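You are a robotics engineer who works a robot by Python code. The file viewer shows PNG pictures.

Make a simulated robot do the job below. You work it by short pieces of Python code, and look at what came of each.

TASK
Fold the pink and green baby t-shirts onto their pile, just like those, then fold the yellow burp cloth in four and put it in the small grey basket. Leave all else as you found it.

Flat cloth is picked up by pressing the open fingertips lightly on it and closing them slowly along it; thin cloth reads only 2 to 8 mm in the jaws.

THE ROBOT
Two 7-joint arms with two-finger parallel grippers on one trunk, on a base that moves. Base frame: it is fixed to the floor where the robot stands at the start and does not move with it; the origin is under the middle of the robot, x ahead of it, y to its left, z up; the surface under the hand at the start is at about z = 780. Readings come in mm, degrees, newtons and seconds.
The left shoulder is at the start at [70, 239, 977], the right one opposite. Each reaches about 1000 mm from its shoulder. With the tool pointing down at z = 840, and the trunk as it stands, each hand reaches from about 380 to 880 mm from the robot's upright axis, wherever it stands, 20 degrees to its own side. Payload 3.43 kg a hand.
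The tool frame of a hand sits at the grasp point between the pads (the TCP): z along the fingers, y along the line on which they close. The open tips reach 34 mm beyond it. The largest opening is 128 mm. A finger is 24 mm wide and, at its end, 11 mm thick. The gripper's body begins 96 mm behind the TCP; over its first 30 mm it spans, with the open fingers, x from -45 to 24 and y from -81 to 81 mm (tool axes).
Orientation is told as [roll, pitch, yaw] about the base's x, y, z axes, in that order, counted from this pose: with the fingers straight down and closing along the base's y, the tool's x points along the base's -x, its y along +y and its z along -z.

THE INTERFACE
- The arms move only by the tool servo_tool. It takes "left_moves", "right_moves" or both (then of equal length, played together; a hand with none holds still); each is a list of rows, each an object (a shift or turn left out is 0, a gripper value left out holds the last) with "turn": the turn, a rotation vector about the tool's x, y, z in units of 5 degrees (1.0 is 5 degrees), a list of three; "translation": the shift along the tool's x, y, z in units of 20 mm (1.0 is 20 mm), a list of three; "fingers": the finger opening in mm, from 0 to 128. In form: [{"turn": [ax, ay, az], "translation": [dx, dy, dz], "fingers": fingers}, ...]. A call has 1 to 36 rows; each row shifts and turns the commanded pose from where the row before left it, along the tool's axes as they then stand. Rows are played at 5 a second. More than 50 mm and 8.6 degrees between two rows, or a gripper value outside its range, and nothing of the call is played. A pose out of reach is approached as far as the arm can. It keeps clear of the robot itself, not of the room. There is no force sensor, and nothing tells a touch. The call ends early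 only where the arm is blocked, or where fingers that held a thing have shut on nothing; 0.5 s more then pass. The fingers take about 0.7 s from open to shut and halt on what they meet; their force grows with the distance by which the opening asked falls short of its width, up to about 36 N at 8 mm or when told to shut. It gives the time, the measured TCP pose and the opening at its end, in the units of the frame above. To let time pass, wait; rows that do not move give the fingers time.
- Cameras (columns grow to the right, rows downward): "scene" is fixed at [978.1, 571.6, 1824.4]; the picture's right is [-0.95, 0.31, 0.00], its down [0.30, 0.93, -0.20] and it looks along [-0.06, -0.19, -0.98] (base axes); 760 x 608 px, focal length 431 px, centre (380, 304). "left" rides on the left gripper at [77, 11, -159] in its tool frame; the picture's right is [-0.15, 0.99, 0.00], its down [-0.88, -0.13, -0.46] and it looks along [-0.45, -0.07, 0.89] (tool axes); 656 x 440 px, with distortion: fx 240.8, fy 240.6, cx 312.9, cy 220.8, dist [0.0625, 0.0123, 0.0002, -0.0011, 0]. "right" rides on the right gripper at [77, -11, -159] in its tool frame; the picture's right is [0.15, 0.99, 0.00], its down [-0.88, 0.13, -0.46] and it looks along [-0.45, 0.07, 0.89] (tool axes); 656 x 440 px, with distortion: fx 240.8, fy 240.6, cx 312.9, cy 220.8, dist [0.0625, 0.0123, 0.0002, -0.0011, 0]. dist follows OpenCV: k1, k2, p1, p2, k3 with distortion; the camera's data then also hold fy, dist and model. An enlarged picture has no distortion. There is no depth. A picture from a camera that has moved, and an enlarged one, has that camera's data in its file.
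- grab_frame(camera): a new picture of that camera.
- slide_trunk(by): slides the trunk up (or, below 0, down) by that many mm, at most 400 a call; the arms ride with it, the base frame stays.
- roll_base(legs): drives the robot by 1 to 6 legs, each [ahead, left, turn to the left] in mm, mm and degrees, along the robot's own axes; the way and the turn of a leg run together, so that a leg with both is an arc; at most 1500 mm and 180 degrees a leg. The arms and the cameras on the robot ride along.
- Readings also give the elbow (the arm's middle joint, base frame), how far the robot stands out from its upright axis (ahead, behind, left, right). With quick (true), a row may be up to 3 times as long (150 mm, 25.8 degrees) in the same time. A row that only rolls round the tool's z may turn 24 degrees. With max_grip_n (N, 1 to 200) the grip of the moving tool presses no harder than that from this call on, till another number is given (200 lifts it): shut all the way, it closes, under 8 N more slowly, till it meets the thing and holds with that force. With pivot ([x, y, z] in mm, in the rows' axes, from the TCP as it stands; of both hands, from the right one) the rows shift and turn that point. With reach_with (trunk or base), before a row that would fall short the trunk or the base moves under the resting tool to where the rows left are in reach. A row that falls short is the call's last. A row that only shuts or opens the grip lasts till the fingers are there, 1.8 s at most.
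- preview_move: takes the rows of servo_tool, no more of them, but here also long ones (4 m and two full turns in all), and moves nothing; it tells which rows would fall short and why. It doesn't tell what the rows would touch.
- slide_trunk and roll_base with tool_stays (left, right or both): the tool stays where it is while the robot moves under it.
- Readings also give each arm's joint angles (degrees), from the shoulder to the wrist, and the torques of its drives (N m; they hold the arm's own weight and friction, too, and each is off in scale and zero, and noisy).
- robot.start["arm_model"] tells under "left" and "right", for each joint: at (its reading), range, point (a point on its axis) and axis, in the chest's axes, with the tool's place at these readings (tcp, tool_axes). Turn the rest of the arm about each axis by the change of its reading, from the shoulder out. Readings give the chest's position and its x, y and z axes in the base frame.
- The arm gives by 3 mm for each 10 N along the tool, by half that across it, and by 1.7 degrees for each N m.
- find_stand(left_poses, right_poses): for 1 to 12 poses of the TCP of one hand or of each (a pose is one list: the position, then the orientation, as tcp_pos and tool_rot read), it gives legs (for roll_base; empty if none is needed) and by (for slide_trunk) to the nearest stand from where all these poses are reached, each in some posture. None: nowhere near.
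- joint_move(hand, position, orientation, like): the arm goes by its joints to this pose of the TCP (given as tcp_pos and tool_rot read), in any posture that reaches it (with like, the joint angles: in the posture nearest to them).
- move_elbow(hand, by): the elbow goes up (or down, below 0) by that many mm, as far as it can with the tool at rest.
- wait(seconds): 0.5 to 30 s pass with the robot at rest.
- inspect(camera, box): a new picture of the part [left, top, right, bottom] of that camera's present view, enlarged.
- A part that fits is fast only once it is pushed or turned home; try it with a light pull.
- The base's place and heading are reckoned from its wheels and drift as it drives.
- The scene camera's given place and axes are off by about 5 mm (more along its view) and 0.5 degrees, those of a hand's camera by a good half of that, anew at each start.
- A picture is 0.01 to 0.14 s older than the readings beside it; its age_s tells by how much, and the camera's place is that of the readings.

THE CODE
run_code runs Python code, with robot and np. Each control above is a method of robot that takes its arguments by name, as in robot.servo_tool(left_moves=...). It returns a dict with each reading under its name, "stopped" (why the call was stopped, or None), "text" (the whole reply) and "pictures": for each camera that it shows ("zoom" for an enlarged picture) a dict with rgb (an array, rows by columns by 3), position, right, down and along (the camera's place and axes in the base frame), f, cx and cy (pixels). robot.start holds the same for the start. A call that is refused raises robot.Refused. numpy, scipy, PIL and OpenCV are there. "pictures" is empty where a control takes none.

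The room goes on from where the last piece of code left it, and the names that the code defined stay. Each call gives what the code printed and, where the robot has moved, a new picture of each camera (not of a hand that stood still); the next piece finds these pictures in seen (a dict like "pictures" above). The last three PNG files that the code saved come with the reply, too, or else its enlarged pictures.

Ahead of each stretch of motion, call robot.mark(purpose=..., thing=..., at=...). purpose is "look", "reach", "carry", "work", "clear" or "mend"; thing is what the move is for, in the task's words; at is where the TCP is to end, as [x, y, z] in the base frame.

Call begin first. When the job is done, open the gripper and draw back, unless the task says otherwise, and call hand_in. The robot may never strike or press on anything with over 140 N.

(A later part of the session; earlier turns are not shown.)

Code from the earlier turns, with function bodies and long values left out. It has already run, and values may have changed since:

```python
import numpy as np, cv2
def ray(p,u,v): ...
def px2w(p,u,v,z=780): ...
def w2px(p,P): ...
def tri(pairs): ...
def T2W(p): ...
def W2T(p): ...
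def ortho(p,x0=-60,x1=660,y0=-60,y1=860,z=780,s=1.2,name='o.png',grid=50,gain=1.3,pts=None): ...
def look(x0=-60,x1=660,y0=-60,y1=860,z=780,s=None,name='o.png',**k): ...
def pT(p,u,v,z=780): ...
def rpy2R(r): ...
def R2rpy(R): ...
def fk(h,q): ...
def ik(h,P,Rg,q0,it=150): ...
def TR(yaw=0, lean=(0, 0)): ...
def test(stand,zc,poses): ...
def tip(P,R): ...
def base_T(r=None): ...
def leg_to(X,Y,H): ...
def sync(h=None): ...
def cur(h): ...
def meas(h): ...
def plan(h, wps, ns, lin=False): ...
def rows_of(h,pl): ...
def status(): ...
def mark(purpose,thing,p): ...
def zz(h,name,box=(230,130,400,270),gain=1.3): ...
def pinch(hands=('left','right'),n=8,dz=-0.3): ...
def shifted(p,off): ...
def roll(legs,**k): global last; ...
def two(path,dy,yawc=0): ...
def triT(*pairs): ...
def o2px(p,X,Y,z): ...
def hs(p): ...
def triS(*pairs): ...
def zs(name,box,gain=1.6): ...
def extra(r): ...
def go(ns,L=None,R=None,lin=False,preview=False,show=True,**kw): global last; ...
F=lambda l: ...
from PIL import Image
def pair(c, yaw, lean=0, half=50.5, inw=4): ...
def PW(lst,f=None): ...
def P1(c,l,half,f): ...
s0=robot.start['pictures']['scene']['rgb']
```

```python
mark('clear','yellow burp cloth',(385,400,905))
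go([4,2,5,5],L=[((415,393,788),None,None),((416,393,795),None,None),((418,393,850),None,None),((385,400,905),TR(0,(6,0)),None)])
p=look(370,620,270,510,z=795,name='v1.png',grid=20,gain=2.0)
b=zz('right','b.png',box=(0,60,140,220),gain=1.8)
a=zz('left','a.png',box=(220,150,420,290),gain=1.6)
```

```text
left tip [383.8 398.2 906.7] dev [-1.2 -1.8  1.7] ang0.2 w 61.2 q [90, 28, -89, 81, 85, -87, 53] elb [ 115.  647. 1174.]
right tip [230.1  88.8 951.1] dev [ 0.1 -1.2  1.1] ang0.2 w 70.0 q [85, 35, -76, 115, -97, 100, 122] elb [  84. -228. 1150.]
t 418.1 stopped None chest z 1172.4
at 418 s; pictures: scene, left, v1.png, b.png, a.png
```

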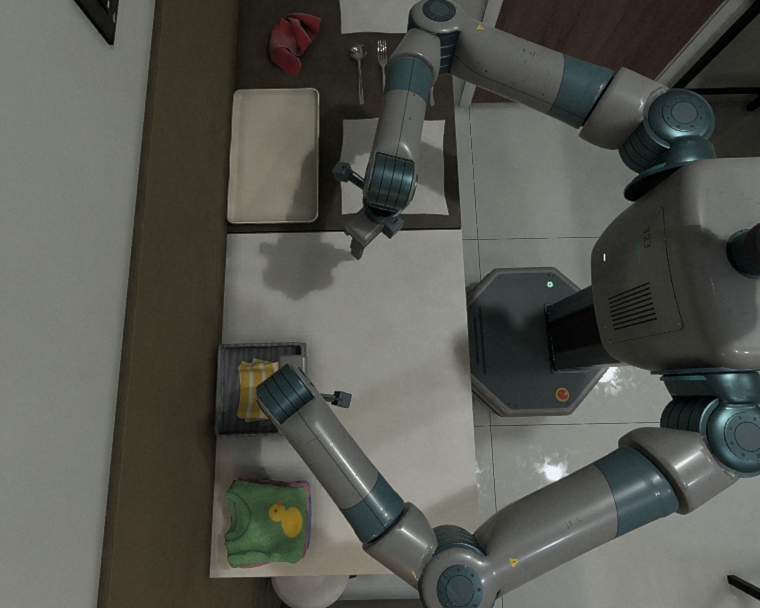

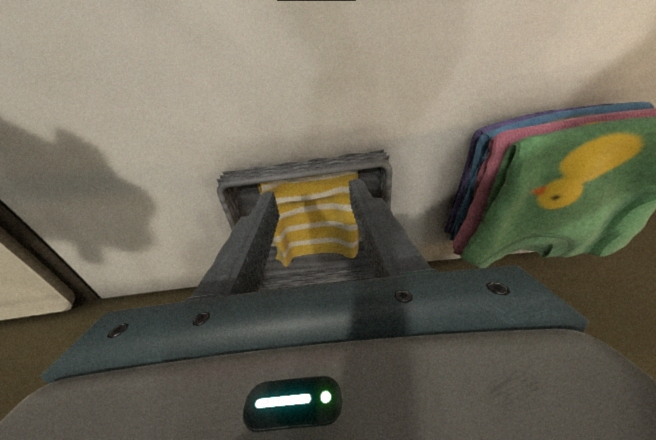

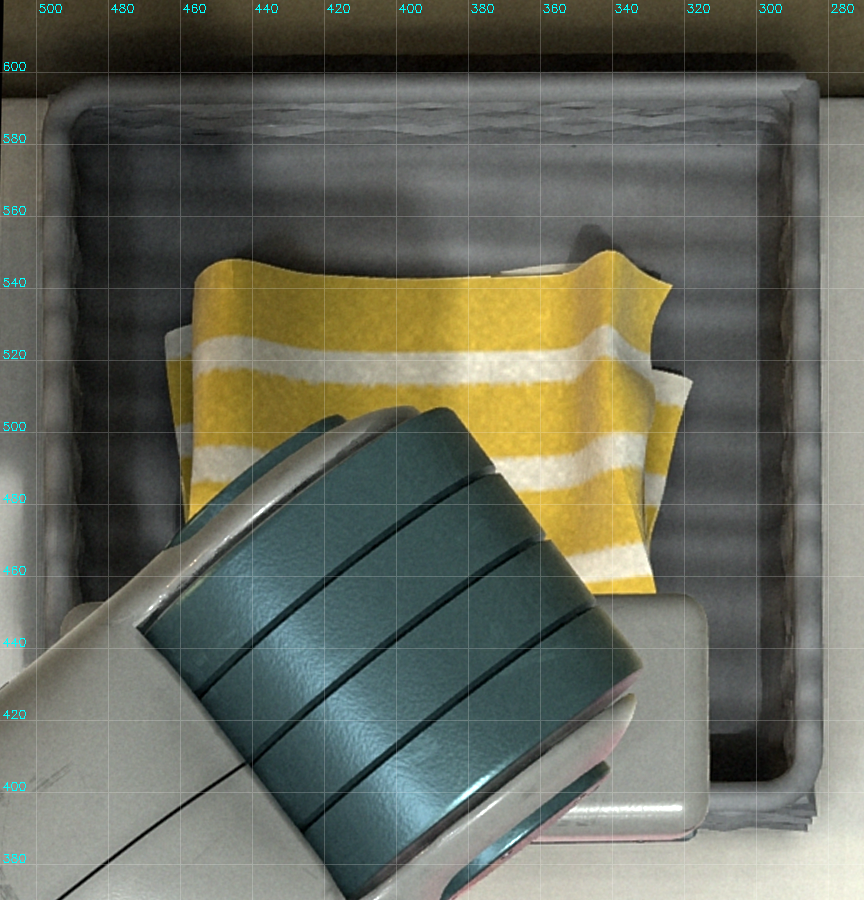

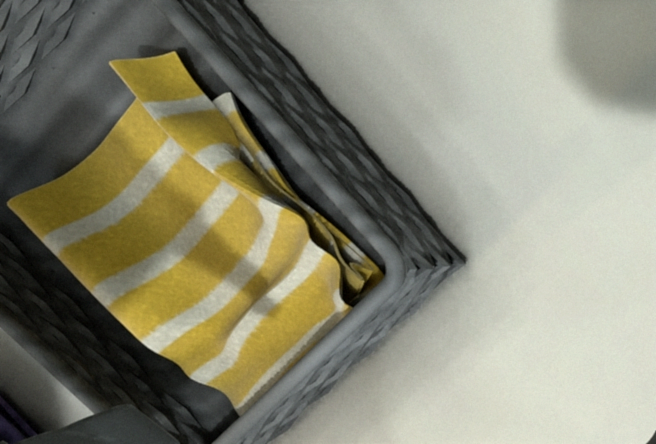

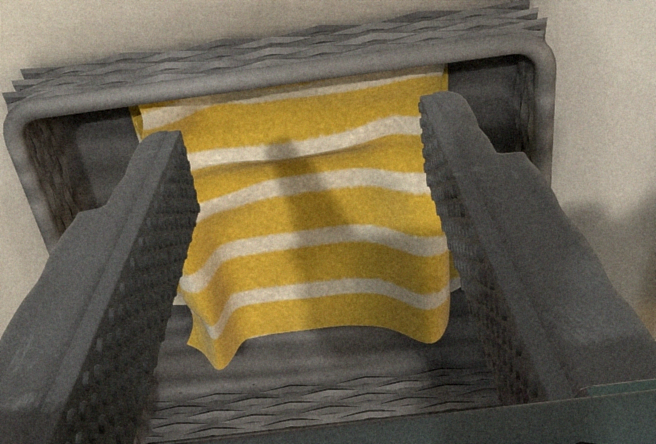

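```python
print('stripe1 left');triS((hs(a),(446,70)),(hs(b),(238,411)))
print('stripe1 right');triS((hs(a),(145,124)),(hs(b),(339,293)))
print('far left');triS((hs(a),(440,340)),(hs(b),(12,206)))
print('crease top');triS((hs(a),(220,369)),(hs(b),(110,61)))
print('corner');triS((hs(a),(188,345)),(hs(b),(176,51)))
print('rim near right');triS((hs(a),(15,113)),(hs(b),(399,274)))
for z in (800,815): print(z,pT(hs(b),203,378,z).round(1),pT(hs(b),153,346,z).round(1),pT(hs(b),103,300,z).round(1))
```

```text
stripe1 left
[412.8 454.4 796.1] [array([0.1, 0.6]), array([0.6, 0.2])]
stripe1 right
[410.5 332.2 812.8] [array([0.4, 1.9]), array([1.7, 1.1])]
far left
[543.9 442.7 811.5] [array([-0.1, -0.4]), array([-0.4, -0.2])]
crease top
[543.4 334.6 814.2] [array([0.1, 0.7]), array([1.3, 0.6])]
corner
[539.2 317.7 797.6] [array([-0. , -0.4]), array([-0.3, -0.2])]
rim near right
[392.9 288.9 825. ] [array([0.4, 1.5]), array([1.3, 0.9])]
800 [435.4 450.4 800. ] [463.7 458.8 800. ] [495.5 459.7 800. ]
815 [428.1 432.9 815. ] [455.1 440.9 815. ] [485.6 441.8 815. ]
at 418 s; pictures: none, as the robot has not moved
```

```python
mark('clear','yellow burp cloth',(190,470,960))
go([9],L=[((190,470,960),TR(-5,(8,0)),70)])
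p=look(330,620,250,800,z=820,name='v1.png',grid=50,gain=1.8)
s1=robot.grab_frame(camera='scene')['pictures']['scene']['rgb']
Image.fromarray(np.clip(np.hstack([s0[:,180:520],s1[:,180:520]])*1.4,0,255).astype(np.uint8)).resize((1224,1094)).save('cmp.png')
```

```text
left tip [189.  469.  961.1] dev [-1.  -1.   1.1] ang0.2 w 71.2 q [95, 51, -87, 124, 89, -92, 69] elb [  19.  784. 1203.]
right tip [230.1  89.4 951.2] dev [ 0.1 -0.6  1.2] ang0.2 w 70.0 q [85, 35, -76, 115, -97, 100, 122] elb [  84. -228. 1151.]
t 420.9 stopped None chest z 1173.3
at 421 s; pictures: scene, left, v1.png, cmp.png
```

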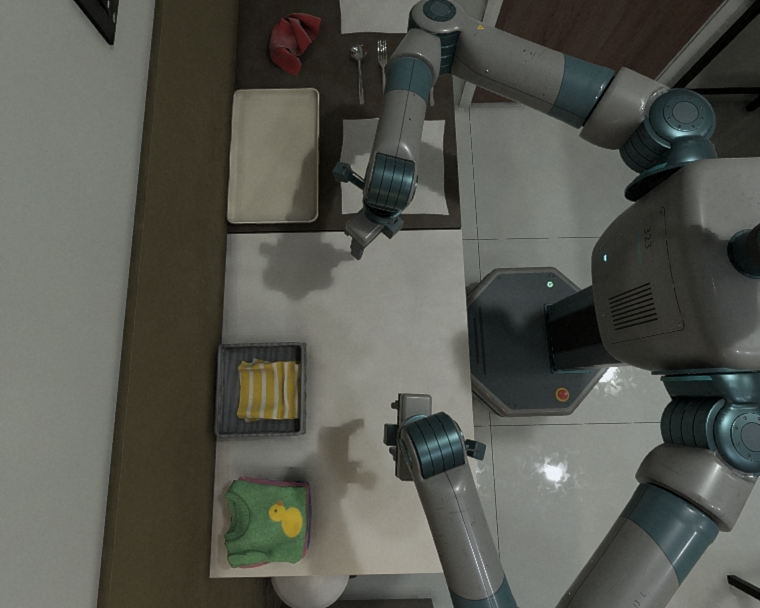

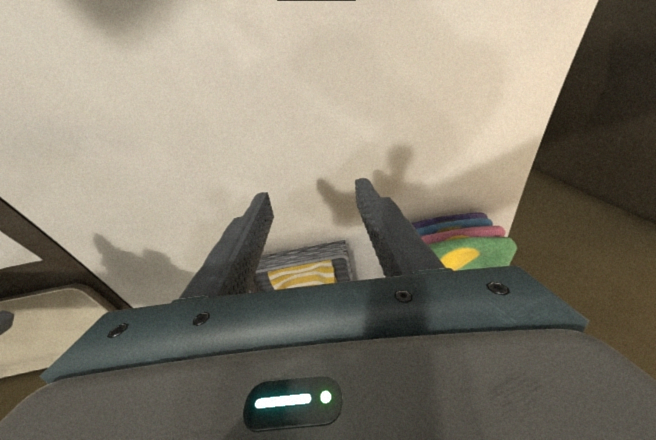

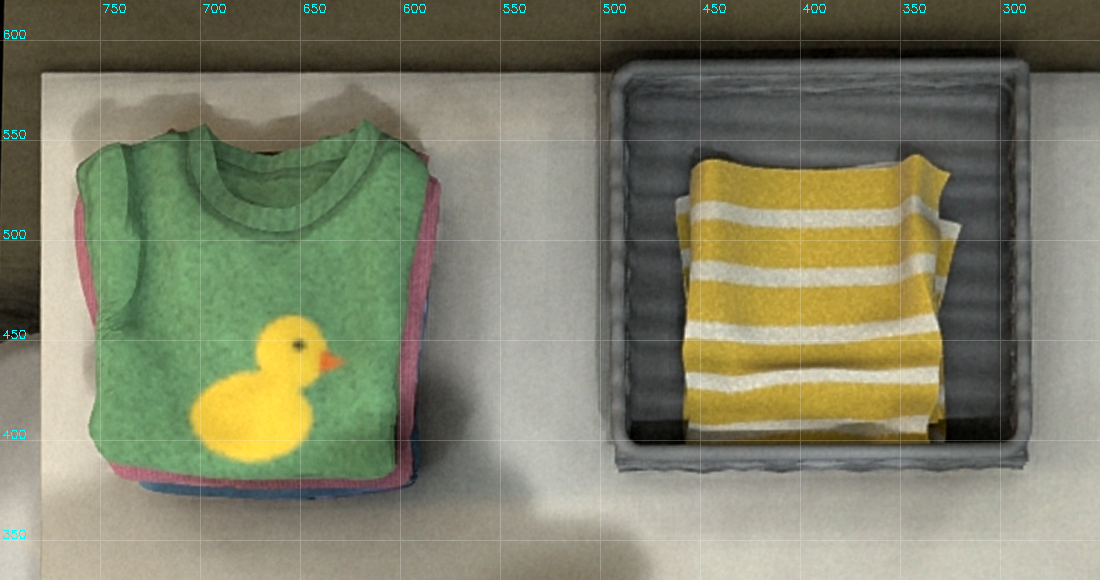

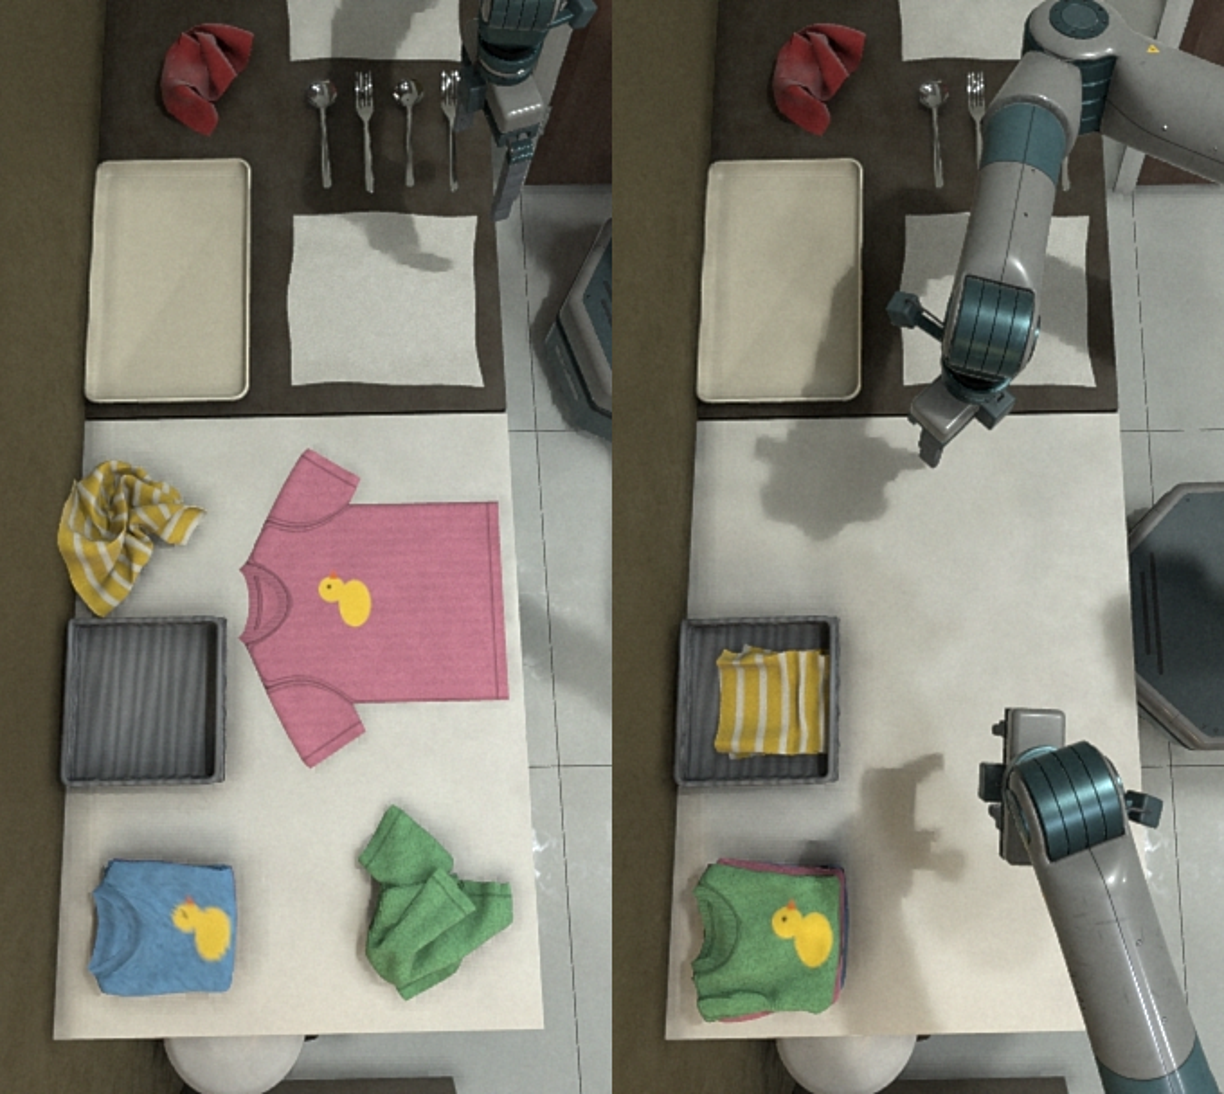

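Request:
hand_in()

```text
Handed in.
```

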